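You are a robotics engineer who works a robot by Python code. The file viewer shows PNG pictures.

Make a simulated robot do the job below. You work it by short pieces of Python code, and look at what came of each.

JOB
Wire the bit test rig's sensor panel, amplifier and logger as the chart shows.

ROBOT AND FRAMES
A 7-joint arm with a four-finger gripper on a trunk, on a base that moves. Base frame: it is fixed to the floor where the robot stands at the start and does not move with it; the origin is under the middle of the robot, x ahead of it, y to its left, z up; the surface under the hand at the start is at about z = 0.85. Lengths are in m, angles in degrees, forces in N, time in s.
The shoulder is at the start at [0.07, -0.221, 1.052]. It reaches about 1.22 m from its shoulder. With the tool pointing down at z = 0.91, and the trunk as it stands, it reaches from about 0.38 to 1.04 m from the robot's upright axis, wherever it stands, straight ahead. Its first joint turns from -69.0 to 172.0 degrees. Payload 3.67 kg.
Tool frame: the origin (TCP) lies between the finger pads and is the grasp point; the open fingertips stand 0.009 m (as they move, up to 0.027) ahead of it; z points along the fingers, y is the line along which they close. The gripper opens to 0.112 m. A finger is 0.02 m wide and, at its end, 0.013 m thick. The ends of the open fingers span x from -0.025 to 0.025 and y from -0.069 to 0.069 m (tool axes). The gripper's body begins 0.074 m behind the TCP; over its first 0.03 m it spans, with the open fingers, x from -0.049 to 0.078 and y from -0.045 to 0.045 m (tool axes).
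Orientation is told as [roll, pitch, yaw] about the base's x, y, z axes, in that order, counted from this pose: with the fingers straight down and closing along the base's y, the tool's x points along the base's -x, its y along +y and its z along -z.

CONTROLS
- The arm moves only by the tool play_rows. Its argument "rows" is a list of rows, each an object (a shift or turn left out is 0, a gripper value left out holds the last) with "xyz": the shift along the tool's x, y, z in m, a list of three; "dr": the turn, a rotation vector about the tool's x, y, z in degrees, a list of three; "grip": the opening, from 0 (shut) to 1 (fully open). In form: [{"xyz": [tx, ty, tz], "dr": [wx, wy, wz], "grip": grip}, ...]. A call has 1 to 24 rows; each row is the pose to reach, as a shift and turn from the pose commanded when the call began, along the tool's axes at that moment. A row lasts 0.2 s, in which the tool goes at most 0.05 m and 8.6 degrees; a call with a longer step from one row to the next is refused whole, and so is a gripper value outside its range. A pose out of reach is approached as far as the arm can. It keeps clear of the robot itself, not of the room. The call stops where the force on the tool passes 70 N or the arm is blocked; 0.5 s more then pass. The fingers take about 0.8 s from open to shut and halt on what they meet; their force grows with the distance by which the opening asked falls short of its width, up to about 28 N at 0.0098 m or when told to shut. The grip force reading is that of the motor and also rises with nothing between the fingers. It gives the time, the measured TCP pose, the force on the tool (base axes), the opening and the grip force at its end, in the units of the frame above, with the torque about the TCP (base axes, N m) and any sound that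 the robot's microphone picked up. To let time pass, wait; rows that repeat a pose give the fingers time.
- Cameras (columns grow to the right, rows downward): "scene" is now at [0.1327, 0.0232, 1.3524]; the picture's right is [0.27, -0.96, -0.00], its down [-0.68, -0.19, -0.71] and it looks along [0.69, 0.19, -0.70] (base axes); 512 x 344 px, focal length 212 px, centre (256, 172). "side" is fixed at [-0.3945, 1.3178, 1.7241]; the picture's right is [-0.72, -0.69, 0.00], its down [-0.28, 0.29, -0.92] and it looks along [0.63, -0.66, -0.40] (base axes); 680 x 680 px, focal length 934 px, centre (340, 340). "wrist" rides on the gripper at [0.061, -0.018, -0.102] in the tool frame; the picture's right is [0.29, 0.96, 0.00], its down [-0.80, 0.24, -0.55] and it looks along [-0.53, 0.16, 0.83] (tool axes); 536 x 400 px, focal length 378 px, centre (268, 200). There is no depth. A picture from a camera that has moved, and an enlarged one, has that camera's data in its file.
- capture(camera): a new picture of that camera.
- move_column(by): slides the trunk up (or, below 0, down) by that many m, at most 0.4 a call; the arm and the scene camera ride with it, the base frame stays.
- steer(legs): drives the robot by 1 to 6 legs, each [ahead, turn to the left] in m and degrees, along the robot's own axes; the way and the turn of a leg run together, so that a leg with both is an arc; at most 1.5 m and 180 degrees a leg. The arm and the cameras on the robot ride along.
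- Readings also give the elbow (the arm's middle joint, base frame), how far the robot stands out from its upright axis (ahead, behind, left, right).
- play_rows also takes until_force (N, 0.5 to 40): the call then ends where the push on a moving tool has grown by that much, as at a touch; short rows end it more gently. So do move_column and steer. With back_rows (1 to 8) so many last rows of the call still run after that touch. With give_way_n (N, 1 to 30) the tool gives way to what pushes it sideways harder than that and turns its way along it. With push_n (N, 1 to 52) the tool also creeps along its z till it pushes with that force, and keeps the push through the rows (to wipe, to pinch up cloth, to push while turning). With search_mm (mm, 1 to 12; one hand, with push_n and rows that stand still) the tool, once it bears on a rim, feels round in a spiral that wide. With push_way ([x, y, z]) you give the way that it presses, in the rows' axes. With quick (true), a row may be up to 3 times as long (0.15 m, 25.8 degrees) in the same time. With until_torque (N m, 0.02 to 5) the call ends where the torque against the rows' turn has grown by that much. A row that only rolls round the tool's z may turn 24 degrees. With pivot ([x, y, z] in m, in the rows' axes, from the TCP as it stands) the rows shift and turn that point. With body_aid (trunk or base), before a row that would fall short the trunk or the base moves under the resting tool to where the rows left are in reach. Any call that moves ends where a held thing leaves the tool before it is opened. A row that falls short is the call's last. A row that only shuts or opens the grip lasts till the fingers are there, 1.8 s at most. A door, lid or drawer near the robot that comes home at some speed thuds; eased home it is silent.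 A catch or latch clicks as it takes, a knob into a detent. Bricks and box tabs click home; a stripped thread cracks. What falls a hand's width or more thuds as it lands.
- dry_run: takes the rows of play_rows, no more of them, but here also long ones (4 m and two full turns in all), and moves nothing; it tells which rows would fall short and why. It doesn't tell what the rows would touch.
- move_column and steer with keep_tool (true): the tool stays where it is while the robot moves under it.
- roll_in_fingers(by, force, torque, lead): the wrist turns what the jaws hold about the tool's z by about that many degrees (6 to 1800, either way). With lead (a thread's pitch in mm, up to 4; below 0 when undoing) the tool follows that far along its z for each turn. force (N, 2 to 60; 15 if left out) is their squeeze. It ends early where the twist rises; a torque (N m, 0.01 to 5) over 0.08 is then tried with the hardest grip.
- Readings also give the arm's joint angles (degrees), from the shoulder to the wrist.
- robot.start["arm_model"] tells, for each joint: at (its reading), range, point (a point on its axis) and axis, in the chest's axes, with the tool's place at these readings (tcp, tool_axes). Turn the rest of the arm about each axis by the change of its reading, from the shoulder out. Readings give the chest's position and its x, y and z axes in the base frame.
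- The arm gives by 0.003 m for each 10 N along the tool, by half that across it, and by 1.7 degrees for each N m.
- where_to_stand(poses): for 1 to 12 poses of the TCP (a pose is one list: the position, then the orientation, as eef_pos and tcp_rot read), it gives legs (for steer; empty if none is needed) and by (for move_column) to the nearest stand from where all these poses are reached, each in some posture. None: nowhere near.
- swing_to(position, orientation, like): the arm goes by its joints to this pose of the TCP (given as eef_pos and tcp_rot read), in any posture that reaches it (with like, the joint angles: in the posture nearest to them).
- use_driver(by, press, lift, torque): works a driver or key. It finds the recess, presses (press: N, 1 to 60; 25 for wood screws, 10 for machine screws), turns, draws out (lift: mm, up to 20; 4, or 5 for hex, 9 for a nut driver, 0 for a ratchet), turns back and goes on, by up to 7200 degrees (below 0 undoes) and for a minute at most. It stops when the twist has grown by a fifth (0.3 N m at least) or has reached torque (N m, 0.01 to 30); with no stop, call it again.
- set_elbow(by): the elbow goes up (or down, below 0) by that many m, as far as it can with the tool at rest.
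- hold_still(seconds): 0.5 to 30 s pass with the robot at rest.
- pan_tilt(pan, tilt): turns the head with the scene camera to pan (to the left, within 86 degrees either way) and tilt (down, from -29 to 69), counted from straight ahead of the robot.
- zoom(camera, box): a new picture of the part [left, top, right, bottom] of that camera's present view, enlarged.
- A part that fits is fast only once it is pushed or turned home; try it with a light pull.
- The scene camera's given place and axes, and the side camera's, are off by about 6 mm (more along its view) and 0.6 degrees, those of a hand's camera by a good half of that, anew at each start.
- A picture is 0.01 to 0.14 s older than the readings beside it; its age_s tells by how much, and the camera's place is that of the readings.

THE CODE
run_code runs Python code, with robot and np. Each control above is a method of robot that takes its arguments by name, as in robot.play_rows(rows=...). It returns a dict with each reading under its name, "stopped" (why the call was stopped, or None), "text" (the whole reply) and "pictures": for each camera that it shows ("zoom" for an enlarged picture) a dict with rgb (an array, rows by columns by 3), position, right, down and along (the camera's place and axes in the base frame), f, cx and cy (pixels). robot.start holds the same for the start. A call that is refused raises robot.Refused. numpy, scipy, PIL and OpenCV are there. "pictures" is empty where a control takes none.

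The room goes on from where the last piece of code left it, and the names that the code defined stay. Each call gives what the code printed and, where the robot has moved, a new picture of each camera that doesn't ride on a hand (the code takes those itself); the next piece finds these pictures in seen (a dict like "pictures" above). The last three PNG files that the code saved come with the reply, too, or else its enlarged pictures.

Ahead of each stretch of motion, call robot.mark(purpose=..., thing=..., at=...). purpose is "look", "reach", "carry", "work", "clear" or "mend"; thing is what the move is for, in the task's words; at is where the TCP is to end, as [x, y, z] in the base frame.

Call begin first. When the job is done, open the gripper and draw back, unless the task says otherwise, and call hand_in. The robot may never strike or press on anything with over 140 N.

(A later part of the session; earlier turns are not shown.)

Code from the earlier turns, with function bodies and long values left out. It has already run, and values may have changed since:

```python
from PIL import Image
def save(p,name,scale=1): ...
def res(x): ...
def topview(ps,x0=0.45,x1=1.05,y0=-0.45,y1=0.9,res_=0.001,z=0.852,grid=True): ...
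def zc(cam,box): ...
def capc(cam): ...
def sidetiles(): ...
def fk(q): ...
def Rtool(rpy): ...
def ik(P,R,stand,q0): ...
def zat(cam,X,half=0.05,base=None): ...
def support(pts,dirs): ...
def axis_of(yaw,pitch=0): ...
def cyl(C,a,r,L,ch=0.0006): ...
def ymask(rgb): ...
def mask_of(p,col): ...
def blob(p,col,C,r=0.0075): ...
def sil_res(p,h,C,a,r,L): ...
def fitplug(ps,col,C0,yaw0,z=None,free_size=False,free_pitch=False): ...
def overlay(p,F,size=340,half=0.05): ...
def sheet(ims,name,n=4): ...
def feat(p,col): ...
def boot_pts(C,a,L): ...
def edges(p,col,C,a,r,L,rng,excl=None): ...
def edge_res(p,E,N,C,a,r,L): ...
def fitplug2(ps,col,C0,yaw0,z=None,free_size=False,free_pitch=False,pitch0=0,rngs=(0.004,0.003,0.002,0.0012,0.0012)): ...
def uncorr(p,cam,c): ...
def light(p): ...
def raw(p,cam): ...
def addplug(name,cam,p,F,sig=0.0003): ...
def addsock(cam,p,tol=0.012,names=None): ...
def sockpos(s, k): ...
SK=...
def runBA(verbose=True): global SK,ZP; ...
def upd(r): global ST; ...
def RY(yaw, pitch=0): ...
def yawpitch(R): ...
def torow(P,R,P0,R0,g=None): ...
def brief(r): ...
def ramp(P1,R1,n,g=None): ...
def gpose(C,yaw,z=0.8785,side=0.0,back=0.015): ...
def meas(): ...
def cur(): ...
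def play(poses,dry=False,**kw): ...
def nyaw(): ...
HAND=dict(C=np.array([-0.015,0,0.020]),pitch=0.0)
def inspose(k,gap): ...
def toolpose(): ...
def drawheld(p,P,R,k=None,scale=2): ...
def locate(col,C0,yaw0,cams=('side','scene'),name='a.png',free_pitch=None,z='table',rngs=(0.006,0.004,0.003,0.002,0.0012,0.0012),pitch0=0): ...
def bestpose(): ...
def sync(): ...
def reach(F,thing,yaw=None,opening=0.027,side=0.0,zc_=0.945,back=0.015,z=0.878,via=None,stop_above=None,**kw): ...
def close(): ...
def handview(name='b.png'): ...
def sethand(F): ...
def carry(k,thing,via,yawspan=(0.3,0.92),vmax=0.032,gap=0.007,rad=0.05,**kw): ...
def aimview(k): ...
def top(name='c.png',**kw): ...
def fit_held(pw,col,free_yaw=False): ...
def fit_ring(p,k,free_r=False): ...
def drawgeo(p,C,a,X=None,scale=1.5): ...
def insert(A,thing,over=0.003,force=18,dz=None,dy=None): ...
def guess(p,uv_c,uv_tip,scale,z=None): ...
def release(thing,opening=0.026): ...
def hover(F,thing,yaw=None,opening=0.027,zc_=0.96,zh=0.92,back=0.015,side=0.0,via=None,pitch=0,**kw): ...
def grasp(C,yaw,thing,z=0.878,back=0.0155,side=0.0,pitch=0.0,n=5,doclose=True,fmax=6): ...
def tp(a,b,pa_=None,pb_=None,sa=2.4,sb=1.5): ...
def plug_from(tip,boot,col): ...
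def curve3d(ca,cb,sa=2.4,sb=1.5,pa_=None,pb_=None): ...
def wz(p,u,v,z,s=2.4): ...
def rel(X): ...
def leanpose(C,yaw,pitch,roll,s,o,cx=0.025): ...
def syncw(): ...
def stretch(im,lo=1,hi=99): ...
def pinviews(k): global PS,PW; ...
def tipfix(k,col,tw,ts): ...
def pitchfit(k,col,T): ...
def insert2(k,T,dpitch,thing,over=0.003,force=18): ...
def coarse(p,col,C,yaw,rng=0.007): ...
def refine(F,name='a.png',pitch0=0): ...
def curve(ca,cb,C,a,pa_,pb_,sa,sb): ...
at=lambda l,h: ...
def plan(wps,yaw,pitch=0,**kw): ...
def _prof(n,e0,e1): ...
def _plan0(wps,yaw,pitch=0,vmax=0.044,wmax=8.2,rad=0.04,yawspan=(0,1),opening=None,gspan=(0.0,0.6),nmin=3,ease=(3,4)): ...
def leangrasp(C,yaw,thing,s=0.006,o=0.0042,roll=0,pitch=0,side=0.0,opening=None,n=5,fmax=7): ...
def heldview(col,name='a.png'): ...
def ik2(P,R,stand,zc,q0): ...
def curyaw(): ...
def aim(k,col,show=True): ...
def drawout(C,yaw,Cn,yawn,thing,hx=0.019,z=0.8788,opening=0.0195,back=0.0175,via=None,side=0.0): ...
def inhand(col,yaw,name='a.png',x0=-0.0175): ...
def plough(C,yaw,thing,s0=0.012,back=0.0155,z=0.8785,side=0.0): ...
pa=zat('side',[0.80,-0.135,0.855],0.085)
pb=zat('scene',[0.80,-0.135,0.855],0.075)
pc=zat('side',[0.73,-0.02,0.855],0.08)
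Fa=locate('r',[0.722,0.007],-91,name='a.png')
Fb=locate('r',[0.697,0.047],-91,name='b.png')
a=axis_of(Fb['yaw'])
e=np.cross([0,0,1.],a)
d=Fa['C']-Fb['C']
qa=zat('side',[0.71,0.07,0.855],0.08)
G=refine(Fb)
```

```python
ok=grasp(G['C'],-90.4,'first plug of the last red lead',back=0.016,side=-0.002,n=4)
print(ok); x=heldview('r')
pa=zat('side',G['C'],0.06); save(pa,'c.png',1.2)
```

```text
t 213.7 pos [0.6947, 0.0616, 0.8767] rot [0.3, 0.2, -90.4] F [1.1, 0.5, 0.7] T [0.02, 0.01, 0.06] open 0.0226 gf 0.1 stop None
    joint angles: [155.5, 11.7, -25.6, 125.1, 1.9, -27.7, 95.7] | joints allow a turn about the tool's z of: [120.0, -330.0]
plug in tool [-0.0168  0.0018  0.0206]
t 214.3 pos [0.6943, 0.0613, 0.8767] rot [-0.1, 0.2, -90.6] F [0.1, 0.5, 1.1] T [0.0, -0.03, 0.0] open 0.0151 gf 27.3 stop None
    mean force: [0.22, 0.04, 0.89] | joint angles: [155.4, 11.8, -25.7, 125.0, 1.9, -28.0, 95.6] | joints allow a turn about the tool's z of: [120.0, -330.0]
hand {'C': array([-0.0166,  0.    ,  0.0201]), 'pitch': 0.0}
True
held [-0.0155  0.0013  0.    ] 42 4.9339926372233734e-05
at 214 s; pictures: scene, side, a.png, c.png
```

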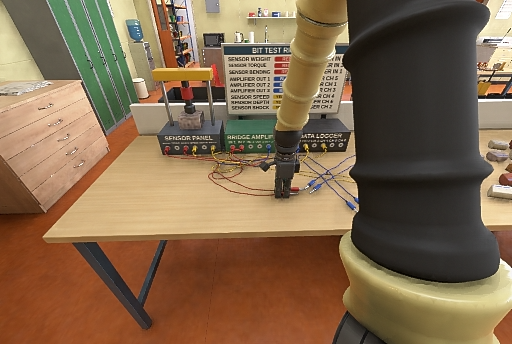

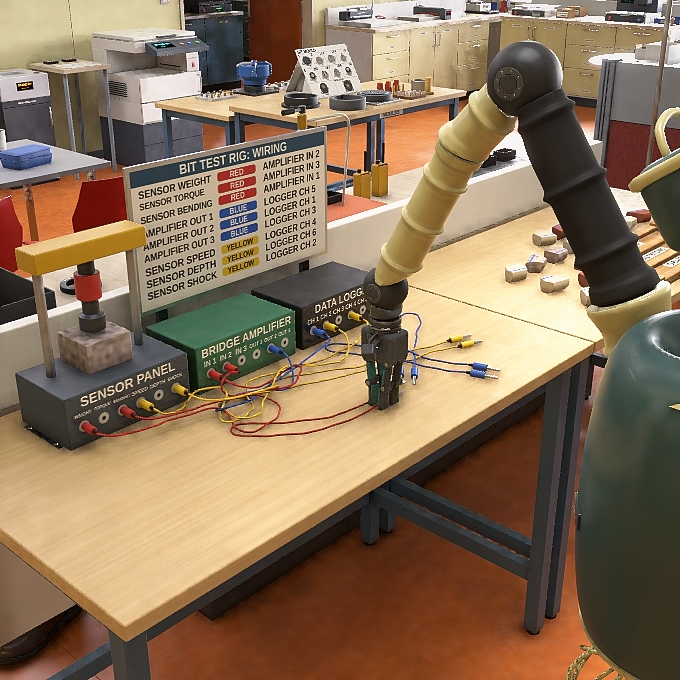

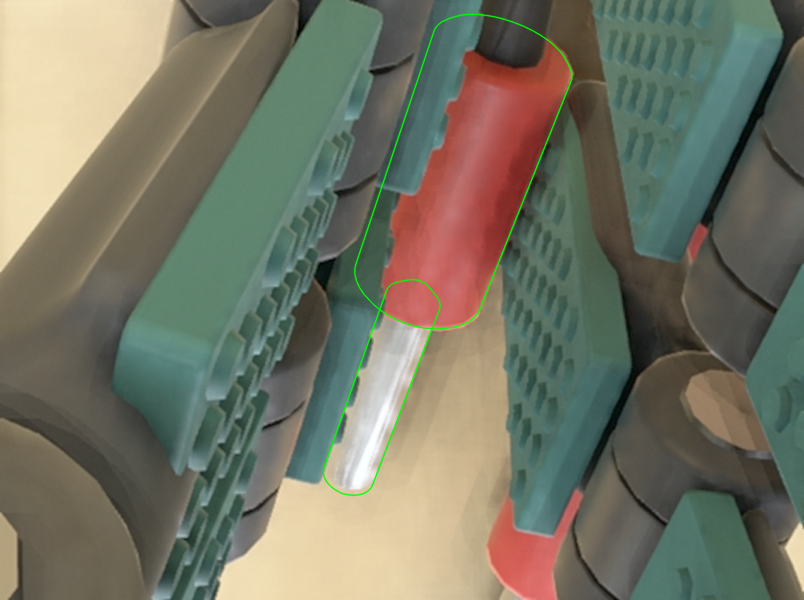

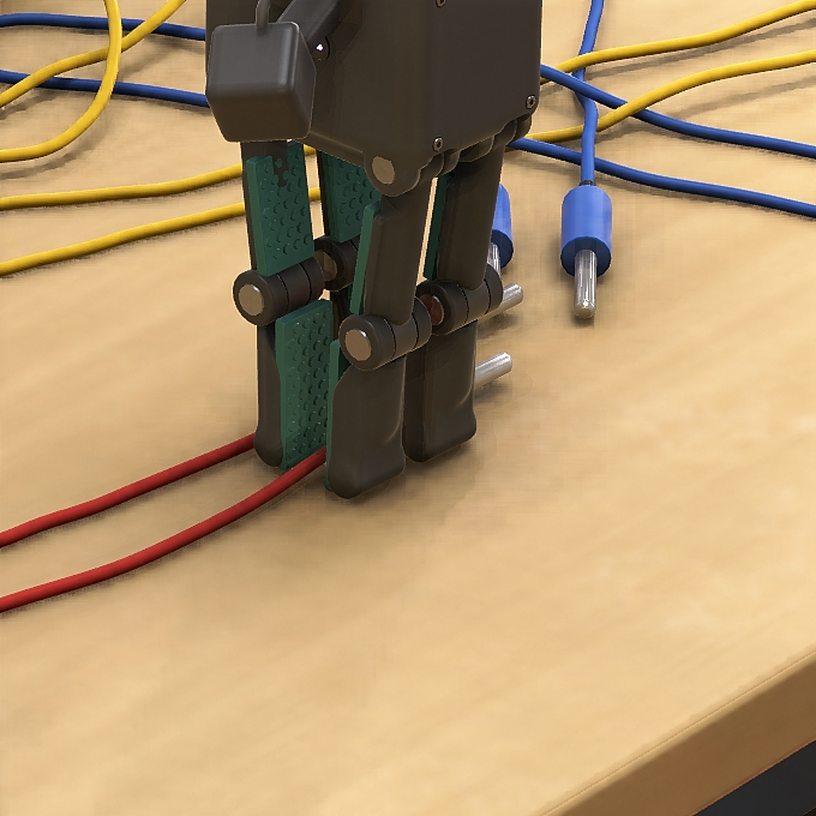

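```python
HAND['C'][0]=-0.0155
r=carry('S2','red plug to TORQUE',[[0.695,0.07,0.95],[0.72,0.26,0.99],[0.83,0.49,0.97],[0.897,0.516,0.945]],yawspan=(0.06,0.5),vmax=0.036)
A=aim('S2','r'); top()
```

```text
t 217.3 pos [0.7257, 0.2632, 0.986] rot [-0.2, 0.1, -12.2] F [-0.4, 0.5, 0.3] T [0.02, 0.01, 0.01] open 0.0151 gf 27.8 stop None
    joint angles: [156.8, 15.4, 0.6, 110.2, -19.8, -47.8, 55.2] | joints allow a turn about the tool's z of: [130.0, -260.0]
t 220.3 pos [0.9192, 0.5161, 0.9098] rot [-0.1, 0.0, 1.2] F [0.4, 0.2, -0.5] T [0.01, 0.03, 0.0] open 0.0143 gf 27.9 stop None
    joint angles: [121.1, 7.3, 13.9, 57.3, -17.2, -65.9, 42.2] | joints allow a turn about the tool's z of: [150.0, -230.0]
held [-0.0155  0.0011] 39 0.09 ring [ 0.0011 -0.0005] 44 | dy 0.0001 (model -0.0001) dz -0.0005 gap 0.0073 (wrist 0.0073 model 0.0073) yaw/pitch [ 1.1 -0.1]
at 221 s; pictures: scene, side, a.png, c.png
```

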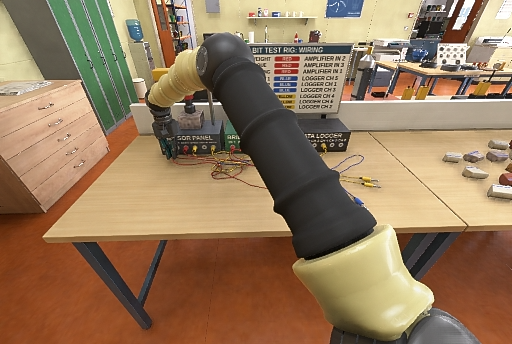

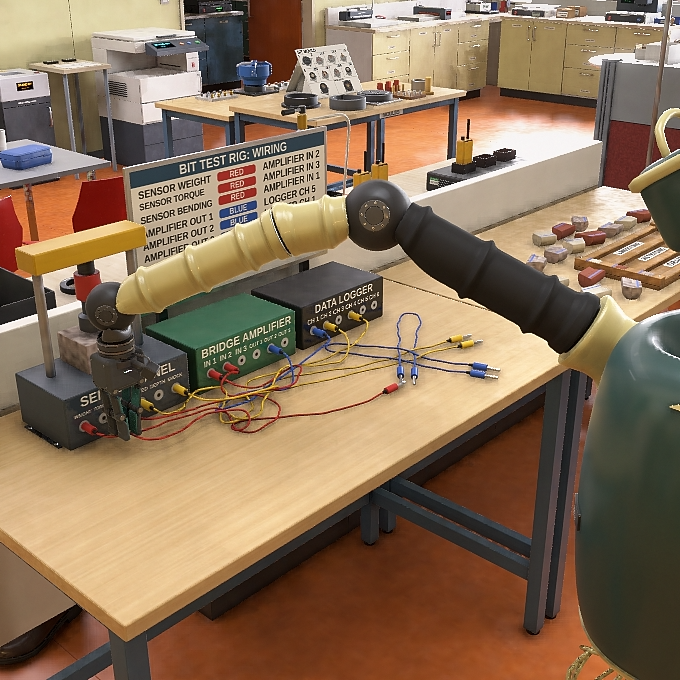

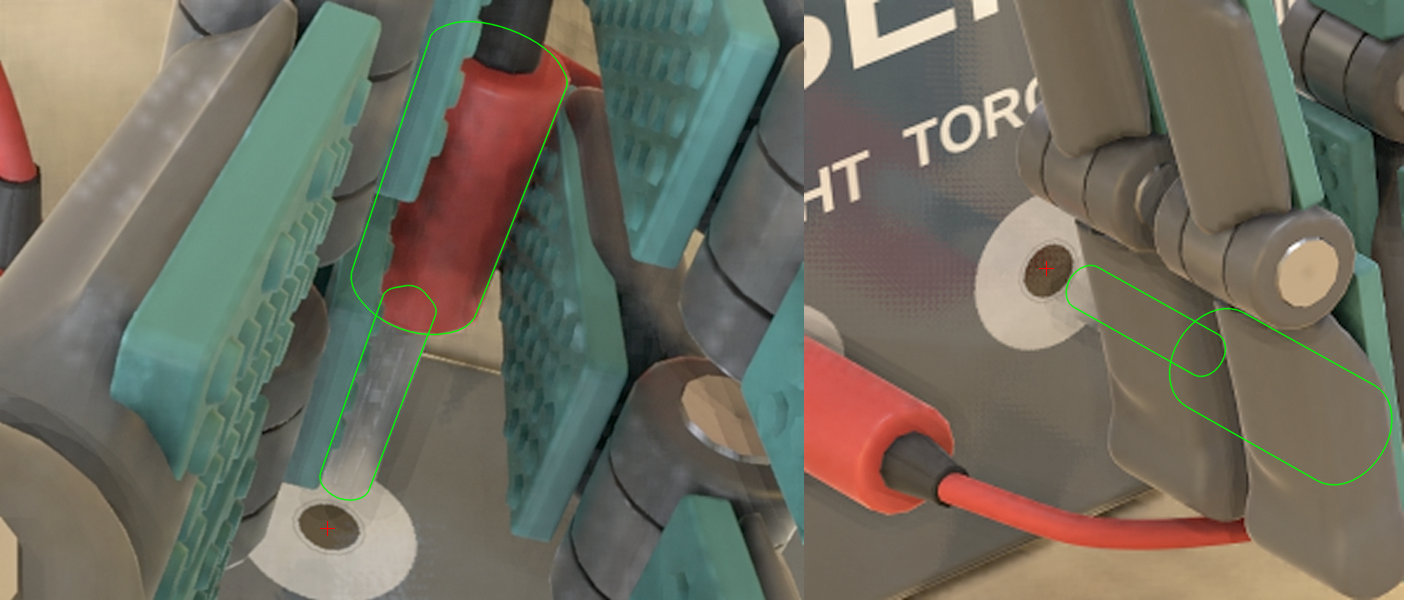

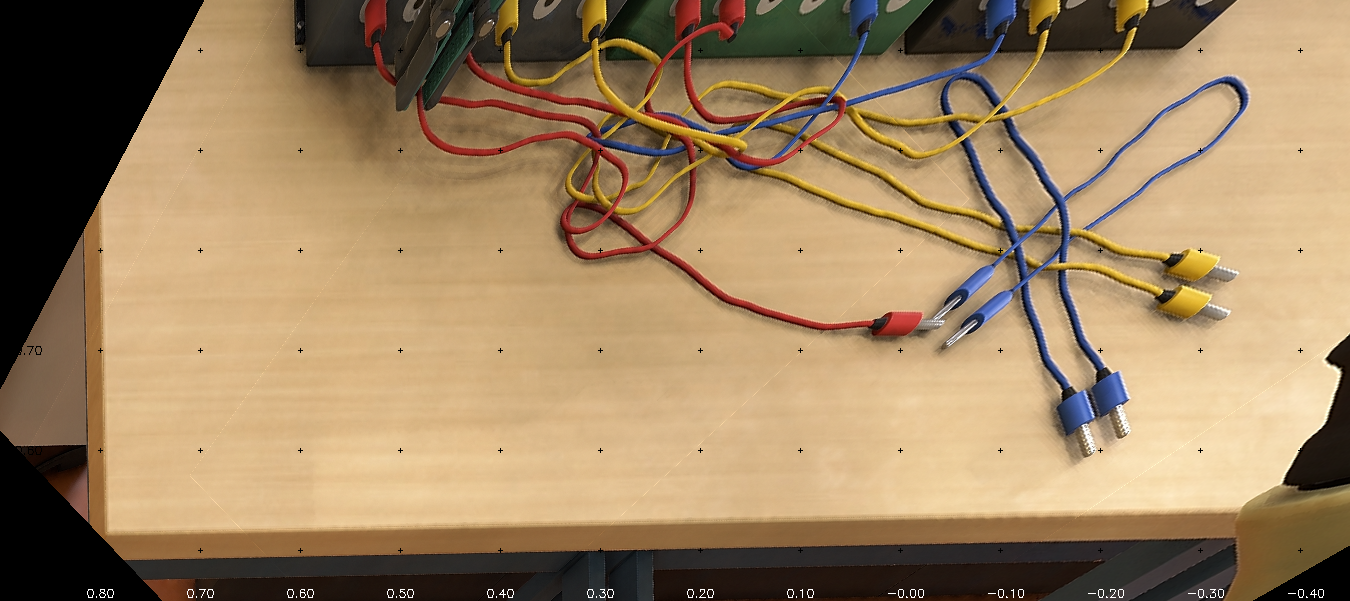

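```python
r=insert(A,'red plug into TORQUE',dz=-0.0002,over=0.0035,force=22)
A=aim('S2','r')
Fa=locate('r',[0.7205,0.0106],-91,name='b.png',cams=('side',))
```

```text
t 223.0 pos [0.957, 0.516, 0.9105] rot [-0.2, 0.1, 1.2] F [-10.9, -2.9, 3.8] T [-0.07, 0.05, -0.01] open 0.0143 gf 27.9 stop None
    joint angles: [116.3, 7.3, 13.9, 47.4, -16.7, -70.9, 39.3] | joints allow a turn about the tool's z of: [150.0, -220.0] | heard: snap
went 0.0380 of 0.0373
held [-0.0155  0.0012] 41 0.07 ring [0.0006 0.0011] 10 | dy 0.0009 (model 0.0010) dz -0.0005 gap -0.0297 (wrist -0.0291 model -0.0306) yaw/pitch [ 1.2 -0.2]
r [0.7203 0.011  0.8569] yaw -93.1 pitch 0.0 rms 0.09 [79]
at 223 s; pictures: scene, side, a.png, b.png
```

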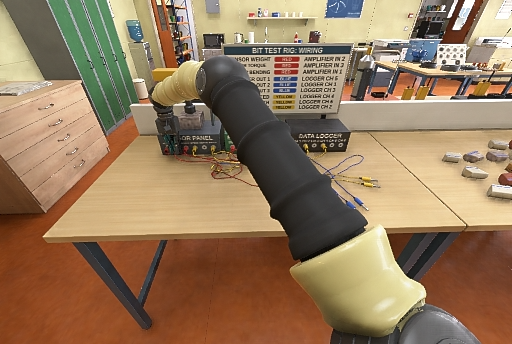

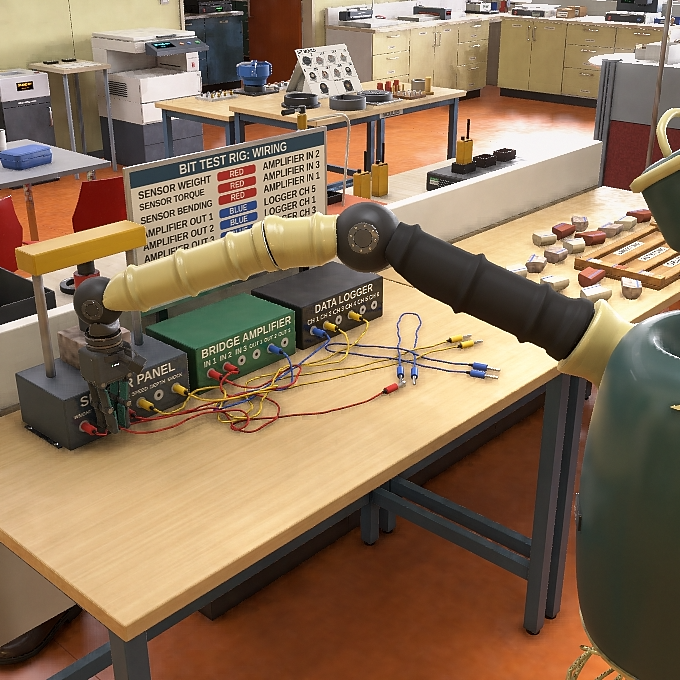

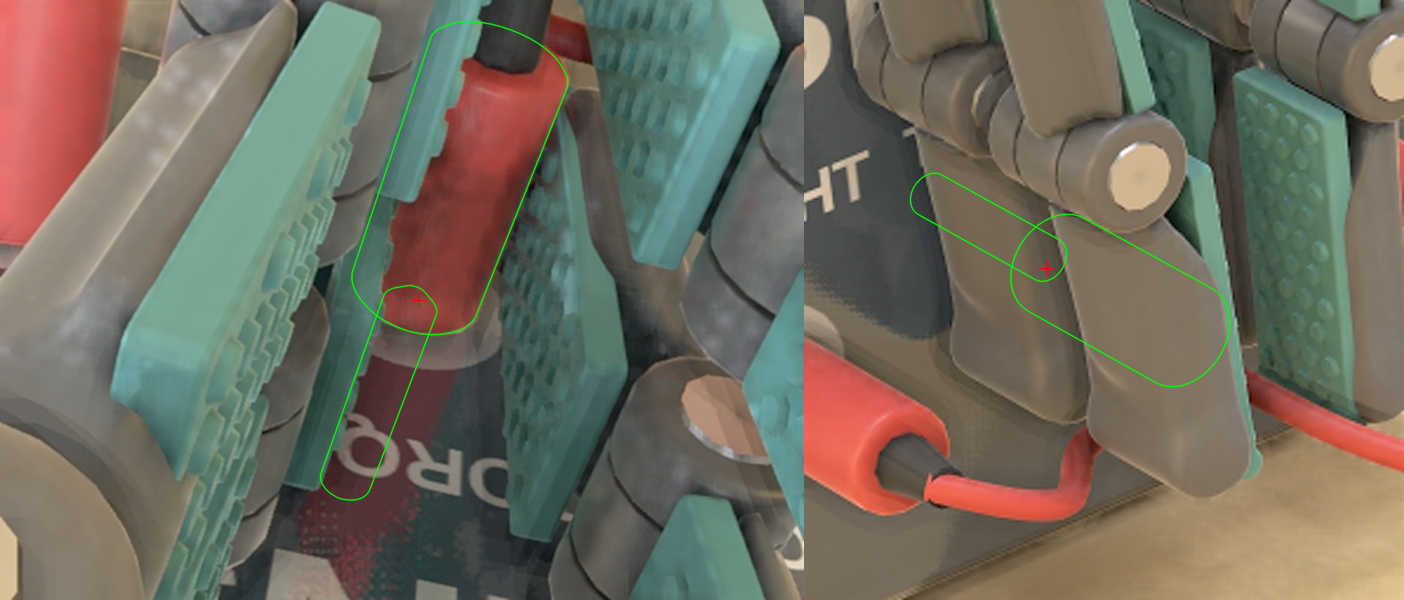

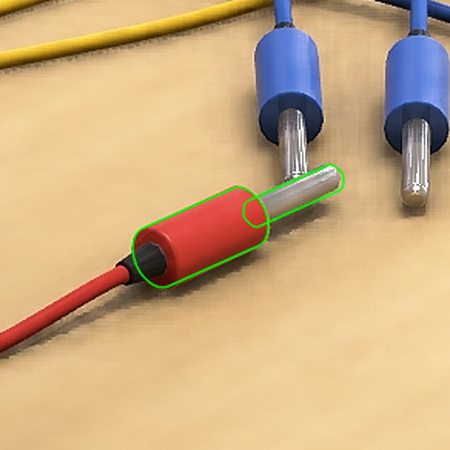

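```python
r=release('red plug in TORQUE',0.026)
r=hover(Fa,'second plug of the last red lead',yaw=-92.5,opening=0.026,back=0.016,zh=0.915,zc_=0.965,via=[[0.90,0.45,0.975]])
G=refine(Fa)
pa=zat('side',sockpos(SK,'S2')+[-0.04,-0.03,-0.01],0.11); save(pa,'b.png',1.3)
pa=zat('side',sockpos(SK,'A3')+[-0.05,-0.02,-0.01],0.11); save(pa,'c.png',1.5)
```

```text
t 223.8 pos [0.9557, 0.5177, 0.9088] rot [-0.3, 0.1, 1.2] F [-1.7, -1.3, -0.6] T [-0.06, 0.01, 0.03] open 0.0262 gf 0.0 stop None
    joint angles: [116.3, 7.2, 13.9, 47.2, -16.8, -71.0, 39.3] | joints allow a turn about the tool's z of: [150.0, -220.0]
t 227.8 pos [0.7224, 0.0267, 0.9143] rot [0.2, -0.2, -92.5] F [0.4, 0.0, 0.5] T [-0.05, -0.03, -0.04] open 0.0265 gf 0.0 stop None
    joint angles: [159.0, 14.2, -28.6, 121.0, -3.2, -33.7, 98.4] | joints allow a turn about the tool's z of: [130.0, -310.0]
refined [0.7185 0.0096 0.8569] yaw -93.1 rms 0.24 [79] shift [-0.0018 -0.0014 -0.    ] in tool [-0.0165 -0.003   0.0583]
at 228 s; pictures: scene, side, a.png, b.png, c.png
```

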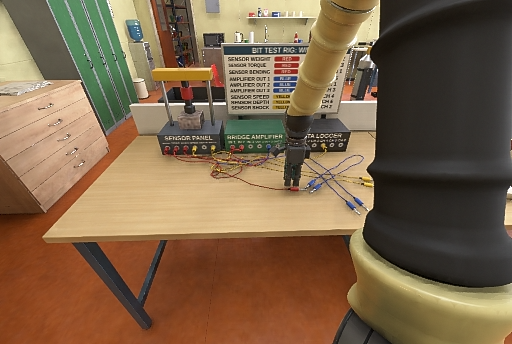

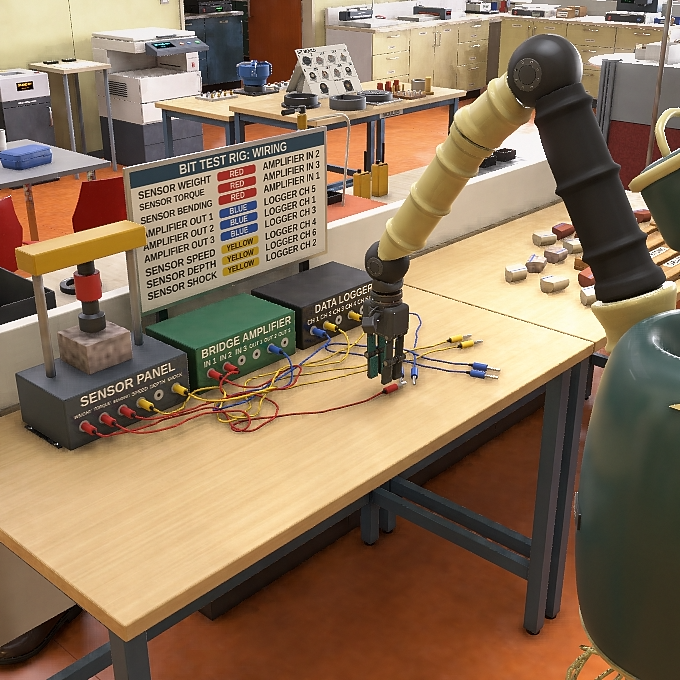

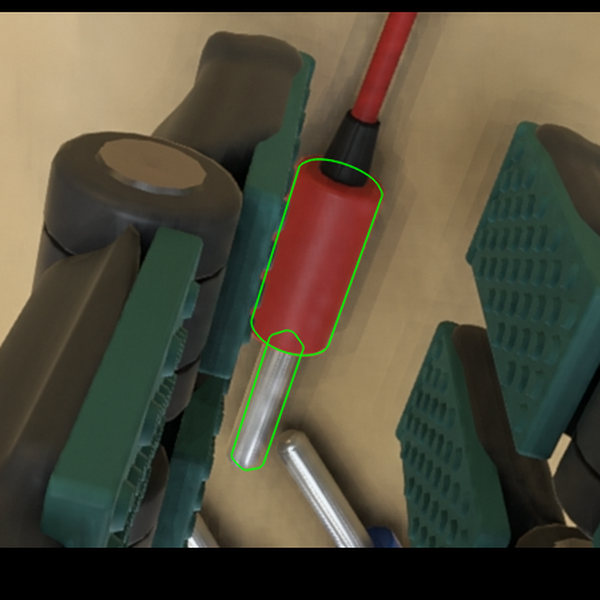

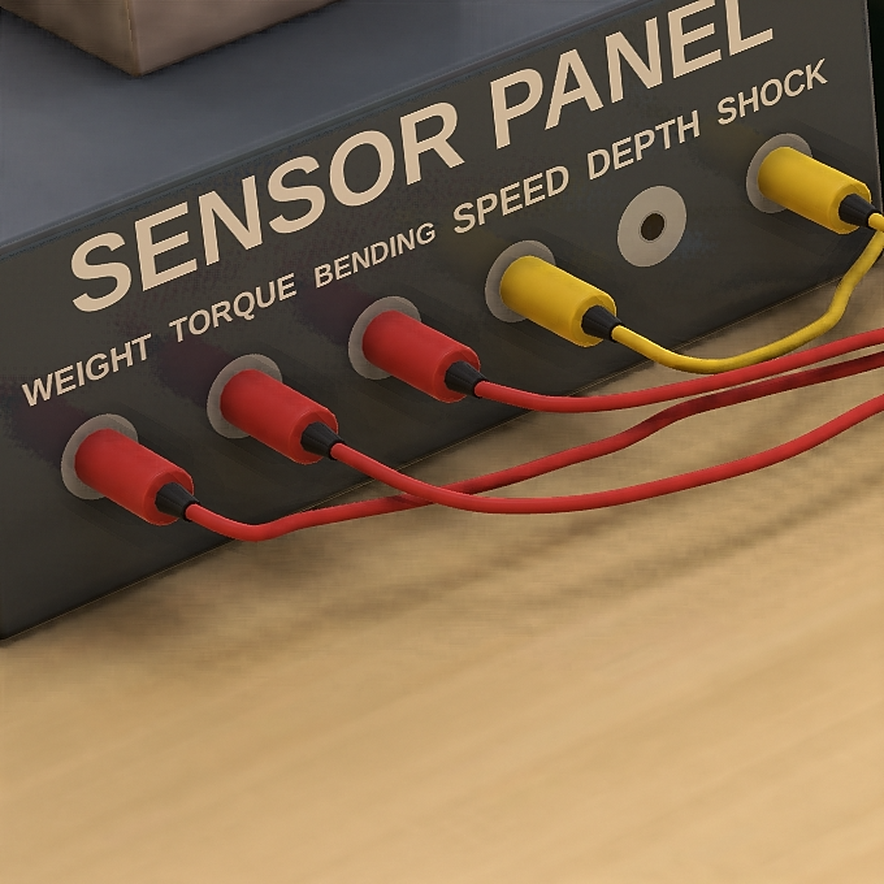

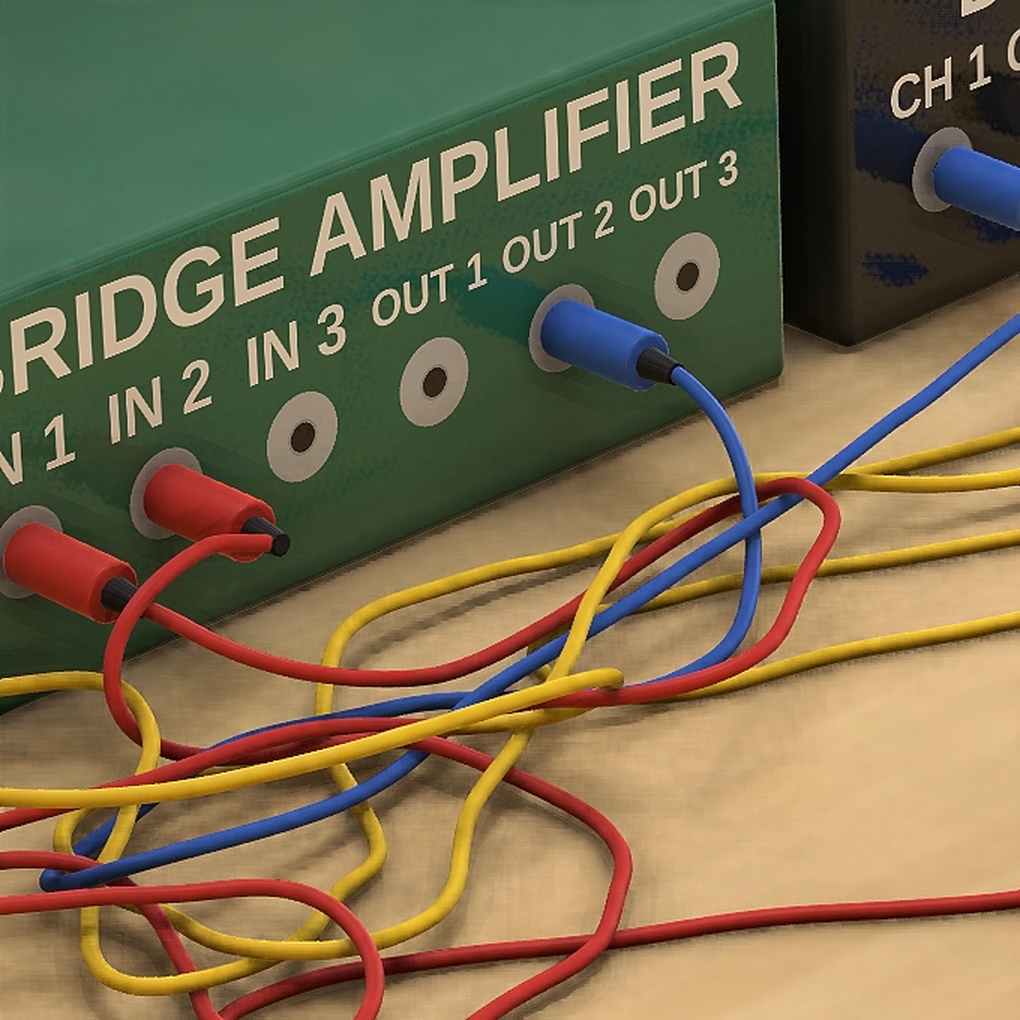

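```python
ok=grasp(G['C'],-92.5,'second plug of the last red lead',back=0.016,n=4)
print(ok); x=heldview('r')
if ok:
    r=carry('A3','red plug to IN 3',[[0.722,0.035,0.94],[0.80,0.14,0.975],[0.905,0.174,0.955]],yawspan=(0.1,0.75),vmax=0.034)
    A=aim('A3','r'); top()
```

```text
t 229.2 pos [0.72, 0.0264, 0.8775] rot [-0.4, 0.0, -92.5] F [-0.2, -1.6, 1.1] T [-0.04, -0.02, -0.03] open 0.0259 gf 0.0 stop None
    joint angles: [155.7, 15.7, -28.1, 121.7, -2.6, -30.0, 97.9] | joints allow a turn about the tool's z of: [130.0, -320.0]
plug in tool [-0.0158  0.0008  0.0207]
t 230.1 pos [0.72, 0.0268, 0.8771] rot [-0.4, 0.0, -92.5] F [0.2, -0.7, -1.1] T [0.01, -0.01, -0.01] open 0.0149 gf 27.9 stop None
    mean force: [0.08, -0.27, 1.08] | joint angles: [155.6, 15.7, -28.1, 121.7, -2.6, -30.0, 97.9] | joints allow a turn about the tool's z of: [130.0, -320.0]
hand {'C': array([-0.0162,  0.    ,  0.0203]), 'pitch': 0.0}
True
held [-0.0161  0.0015  0.    ] 42 0.00012169838775001157
t 234.4 pos [0.9247, 0.1754, 0.9102] rot [0.3, 0.0, 1.1] F [-1.1, -0.8, -0.1] T [0.02, 0.01, -0.01] open 0.0144 gf 28.0 stop None
    joint angles: [141.0, 30.8, 1.6, 87.0, -30.7, -54.3, 33.6] | joints allow a turn about the tool's z of: [200.0, -220.0]
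held [-0.016   0.0013] 41 0.07 ring [ 0.0001 -0.0018] 51 | dy -0.0004 (model 0.0001) dz -0.0007 gap 0.0070 (wrist 0.0064 model 0.0080) yaw/pitch [1.2 0. ]
at 234 s; pictures: scene, side, a.png, c.png
```

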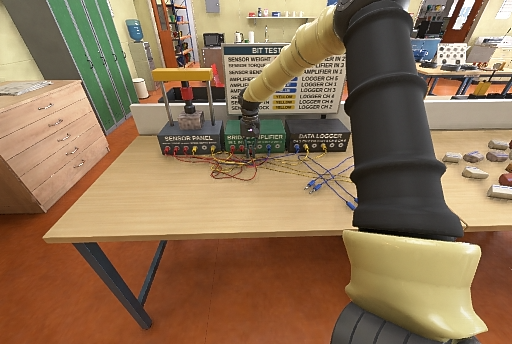

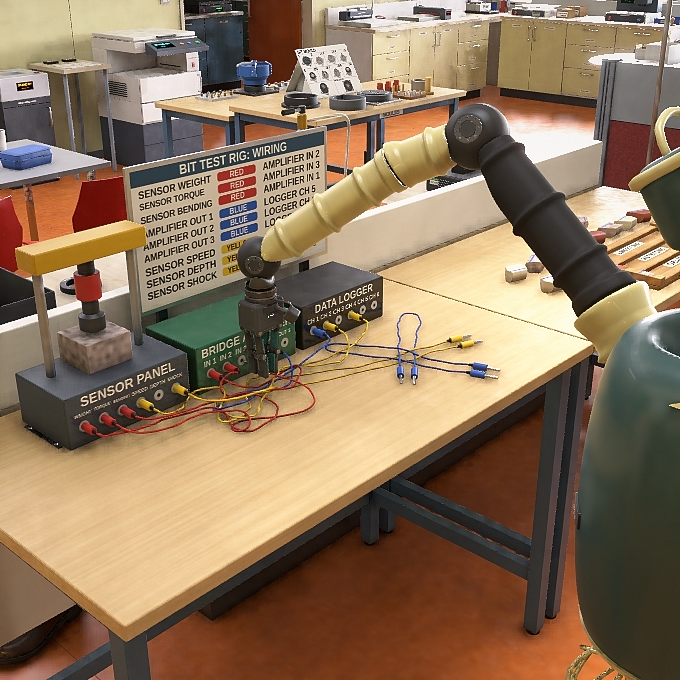

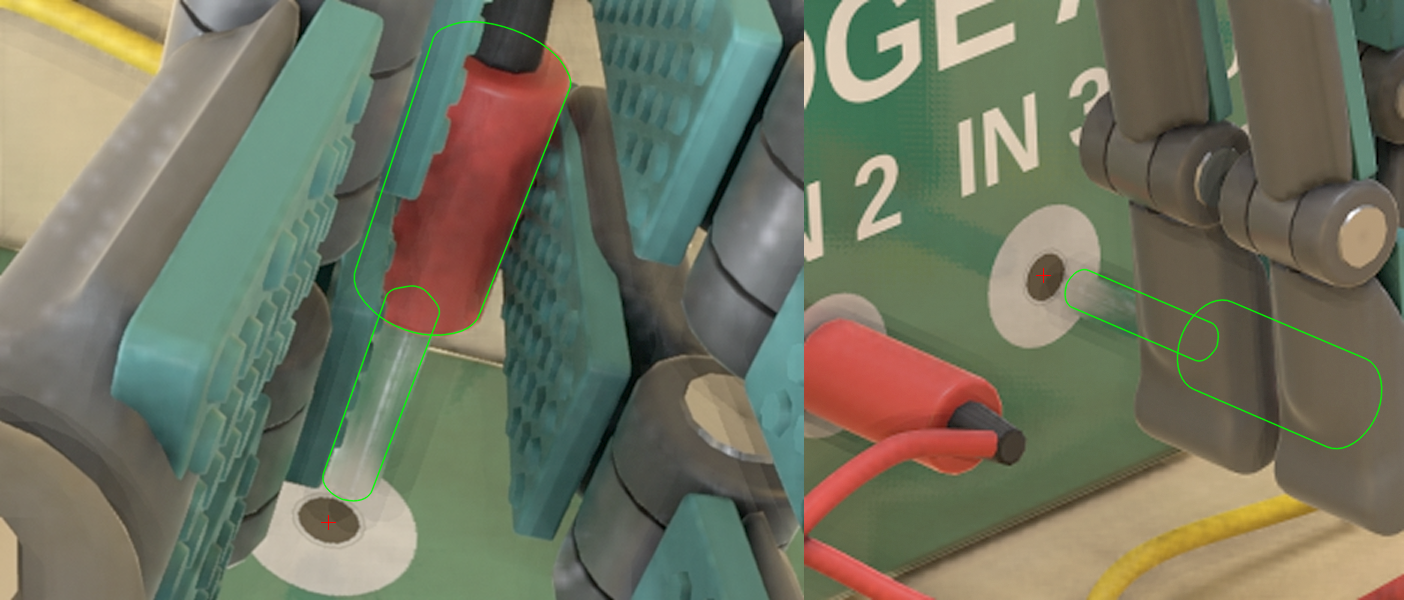

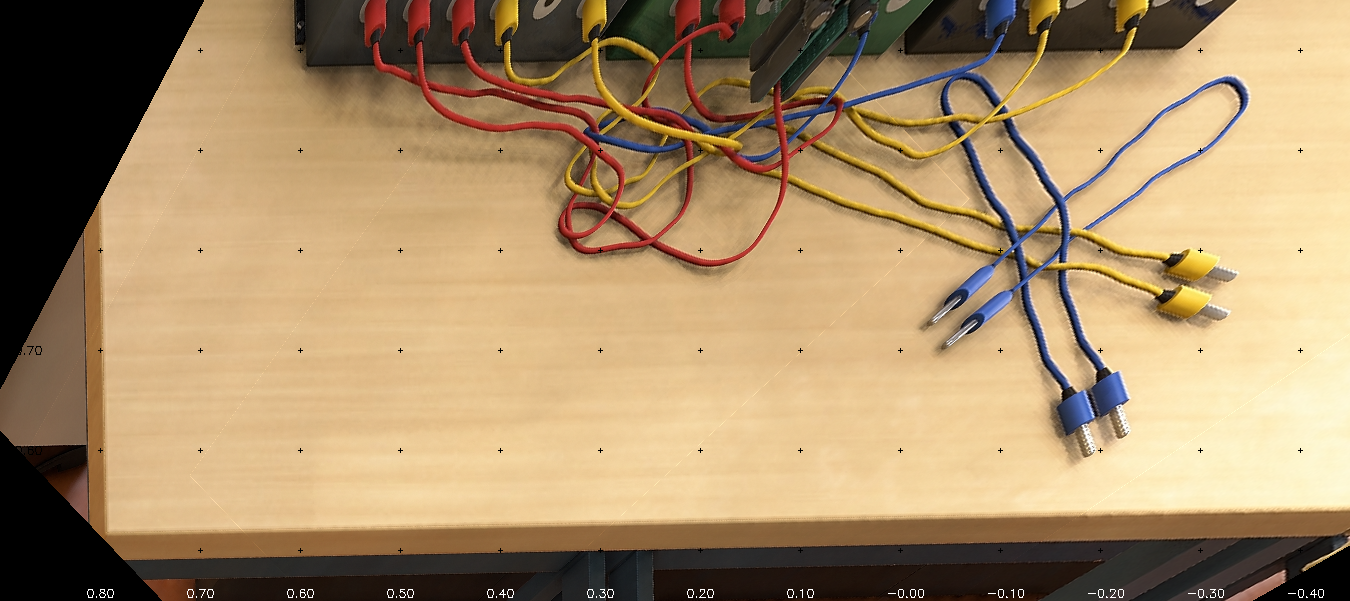

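```python
r=insert(A,'red plug into IN 3',dz=-0.0001,over=0.0035,force=22)
A=aim('A3','r',show=False)
Fa=locate('b',[0.756,-0.06],133,name='a.png',pitch0=-6)
Fb=locate('b',[0.732,-0.076],133,name='a.png',pitch0=-6)
a=axis_of(Fb['yaw']); e=np.cross([0,0,1.],a); d=Fa['C']-Fb['C']; print(d@a,d@e)
qa=zat('side',[0.77,-0.10,0.855],0.07); qb=zat('scene',[0.77,-0.10,0.855],0.06)
save(qa,'b.png',1.5); save(qb,'c.png',2.4)
```

```text
t 236.6 pos [0.9607, 0.174, 0.9104] rot [0.1, 0.6, 0.9] F [-12.1, -3.6, -2.0] T [-0.04, 0.27, -0.16] open 0.0144 gf 27.7 stop None
    joint angles: [136.9, 31.1, 3.2, 79.5, -29.1, -58.1, 30.7] | joints allow a turn about the tool's z of: [190.0, -220.0] | heard: snap
went 0.0364 of 0.0370
held [-0.016   0.0014] 42 0.08 ring [ 0.003  -0.0036] 12 | dy 0.0010 (model 0.0009) dz 0.0004 gap -0.0295 (wrist -0.0304 model -0.0282) yaw/pitch [ 0.9 -0.6]
b [ 0.7561 -0.0608  0.8569] yaw 133.0 pitch -6.5 rms 0.14 [79, 42]
b [ 0.7315 -0.0777  0.8569] yaw 129.1 pitch -8.8 rms 0.10 [80, 40]
-0.0023676124888024528 -0.029693110818373947
at 237 s; pictures: scene, side, a.png, b.png, c.png
```

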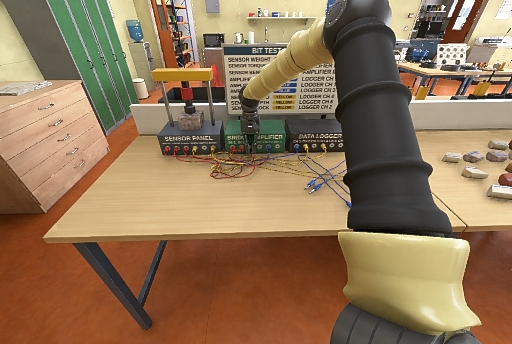

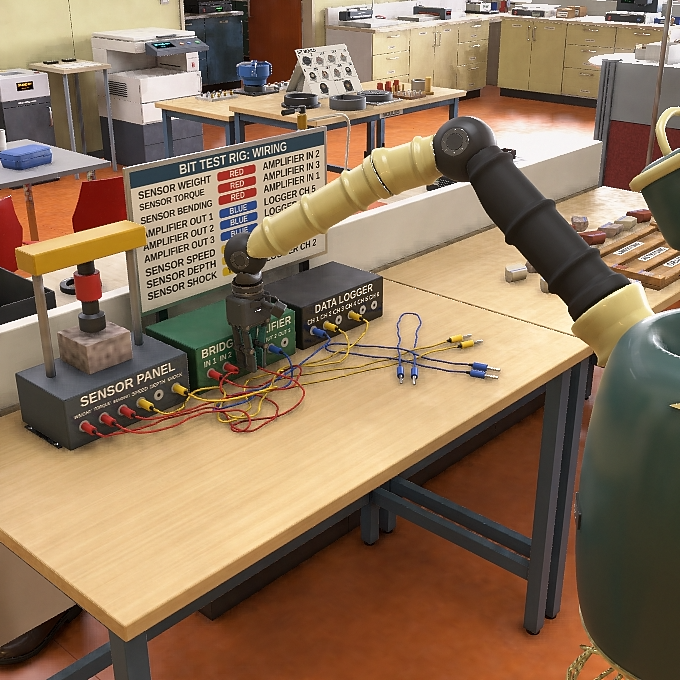

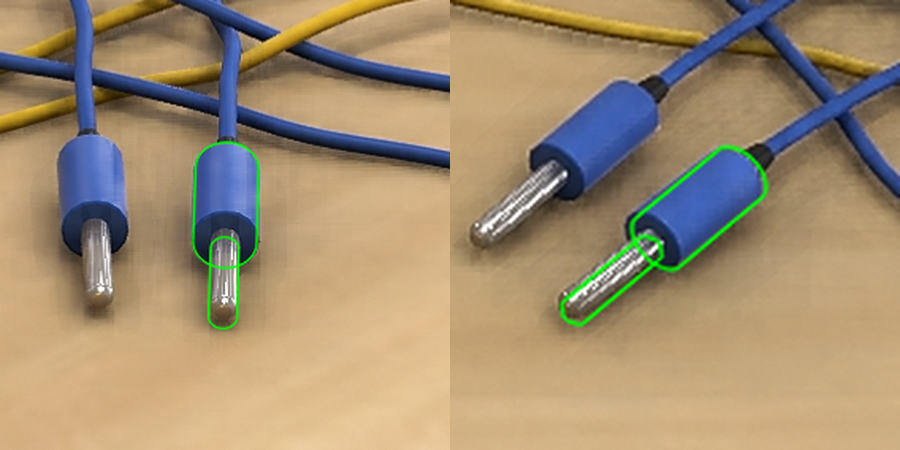

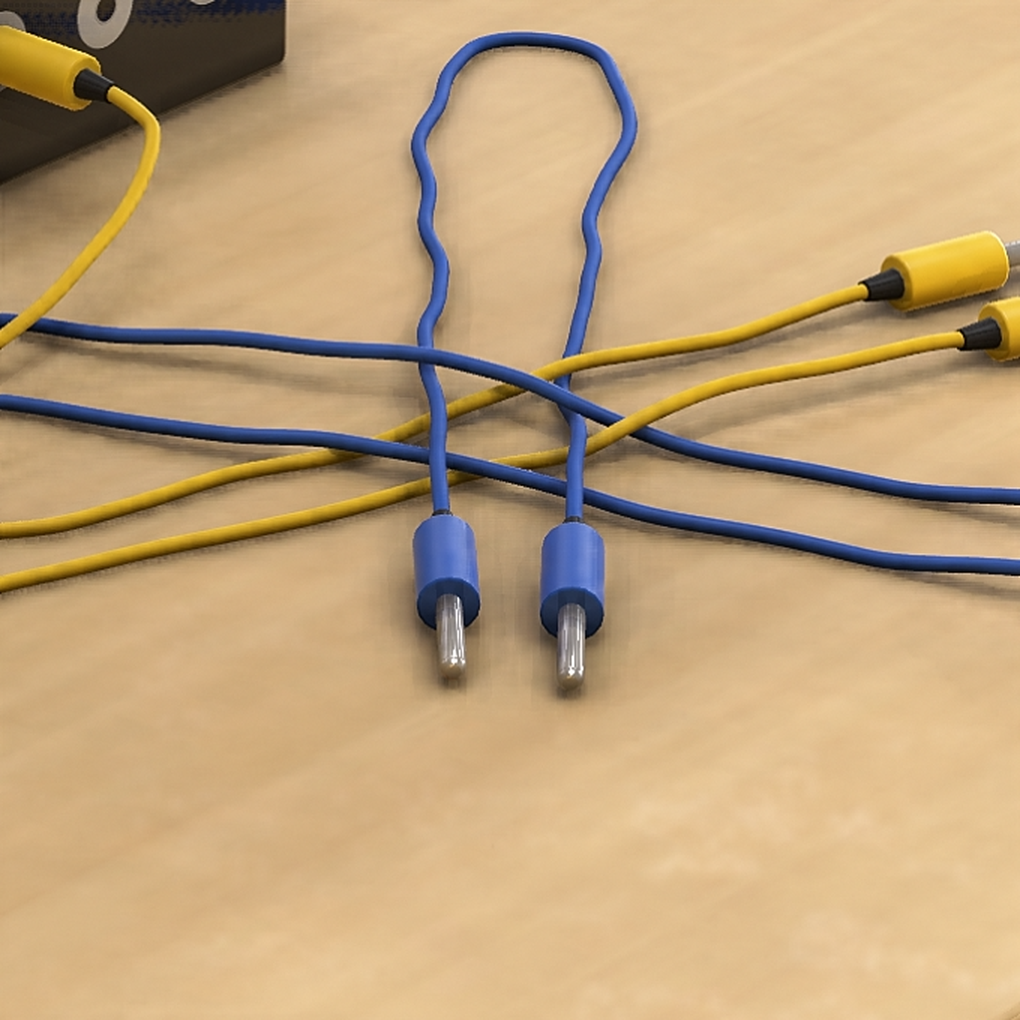

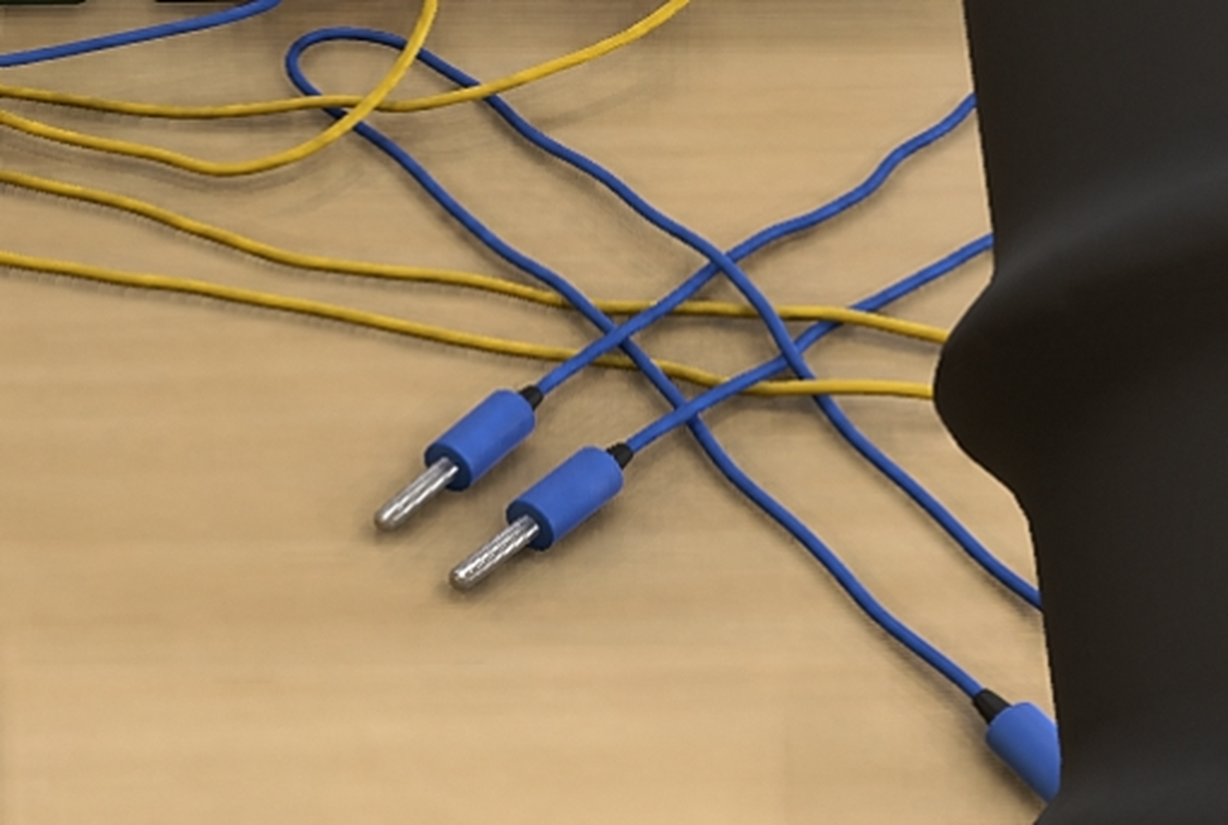

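```python
Fa=locate('b',Fa['C']+[0,0,0.001],133,name='a.png',pitch0=-6,z=None)
Fb=locate('b',Fb['C']+[0,0,0.001],131,name='b.png',pitch0=-6,z=None)
Yn_a=[(200,541),(260,527),(320,513),(380,497),(420,486),(480,470),(530,461),(600,440)]
Yn_b=[(250,302),(330,315),(420,332),(500,347),(580,356),(660,366),(720,381),(770,388),(850,386)]
BL_a=[(330,440),(400,450),(470,464),(530,479),(600,500),(660,516),(720,529),(800,543)]
BL_b=[(520,258),(570,288),(610,325),(660,378),(700,428),(740,480),(800,527),(860,590)]
for nm,Fx in (('a',Fa),('b',Fb)):
    a=axis_of(Fx['yaw'])
    print(nm,'Y3N'); curve(Yn_a,Yn_b,Fx['C'],a,qa,qb,1.5,2.4)
    print(nm,'B3L'); curve(BL_a,BL_b,Fx['C'],a,qa,qb,1.5,2.4)
```

```text
b [ 0.7549 -0.0597  0.8578] yaw 134.2 pitch -6.2 rms 0.13 [79, 61]
b [ 0.7303 -0.0764  0.8582] yaw 131.1 pitch -6.3 rms 0.13 [80, 51]
a Y3N
   [ 0.8168 -0.0418  0.8517] s -30 l -57 h 2 0.0
   [ 0.8104 -0.0561  0.8526] s -36 l -42 h 3 0.0
   [ 0.8045 -0.0711  0.853 ] s -43 l -28 h 3 0.0
   [ 0.8011 -0.0891  0.8522] s -53 l -13 h 2 0.0
   [ 0.8004 -0.1031  0.8506] s -63 l -2 h 1 0.0
   [ 0.7972 -0.1219  0.8495] s -74 l 13 h -1 0.0
   [ 0.7907 -0.1329  0.8502] s -77 l 25 h 0 0.0
   [ 0.7954 -0.1656  0.8434] s -104 l 45 h -7 0.0
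a B3L
   [ 0.829  -0.1026  0.8538] s -82 l -23 h 4 0.1
   [ 0.8112 -0.1081  0.855 ] s -74 l -7 h 5 0.0
   [ 0.7935 -0.1134  0.8552] s -65 l 10 h 5 0.1
   [ 0.7783 -0.118   0.8546] s -58 l 24 h 5 0.1
   [ 0.7606 -0.123   0.853 ] s -49 l 40 h 3 0.0
   [ 0.7447 -0.1263  0.8528] s -41 l 54 h 3 0.1
   [ 0.7332 -0.135   0.8501] s -39 l 68 h 0 0.0
   [ 0.7144 -0.1421  0.8501] s -31 l 86 h 0 0.0
b Y3N
   [ 0.8168 -0.0418  0.8517] s -31 l -88 h 2 0.0
   [ 0.8104 -0.0561  0.8526] s -37 l -74 h 3 0.0
   [ 0.8045 -0.0711  0.853 ] s -45 l -59 h 3 0.0
   [ 0.8011 -0.0891  0.8522] s -56 l -45 h 2 0.0
   [ 0.8004 -0.1031  0.8506] s -66 l -35 h 1 0.0
   [ 0.7972 -0.1219  0.8495] s -78 l -21 h -1 0.0
   [ 0.7907 -0.1329  0.8502] s -82 l -8 h 0 0.0
   [ 0.7954 -0.1656  0.8434] s -110 l 9 h -7 0.0
b B3L
   [ 0.829  -0.1026  0.8538] s -85 l -57 h 4 0.1
   [ 0.8112 -0.1081  0.855 ] s -77 l -40 h 5 0.0
   [ 0.7935 -0.1134  0.8552] s -69 l -23 h 5 0.1
   [ 0.7783 -0.118   0.8546] s -63 l -9 h 5 0.1
   [ 0.7606 -0.123   0.853 ] s -55 l 8 h 3 0.0
   [ 0.7447 -0.1263  0.8528] s -47 l 22 h 3 0.1
   [ 0.7332 -0.135   0.8501] s -46 l 36 h 0 0.0
   [ 0.7144 -0.1421  0.8501] s -39 l 55 h 0 0.0
at 237 s; pictures: a.png, b.png
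```

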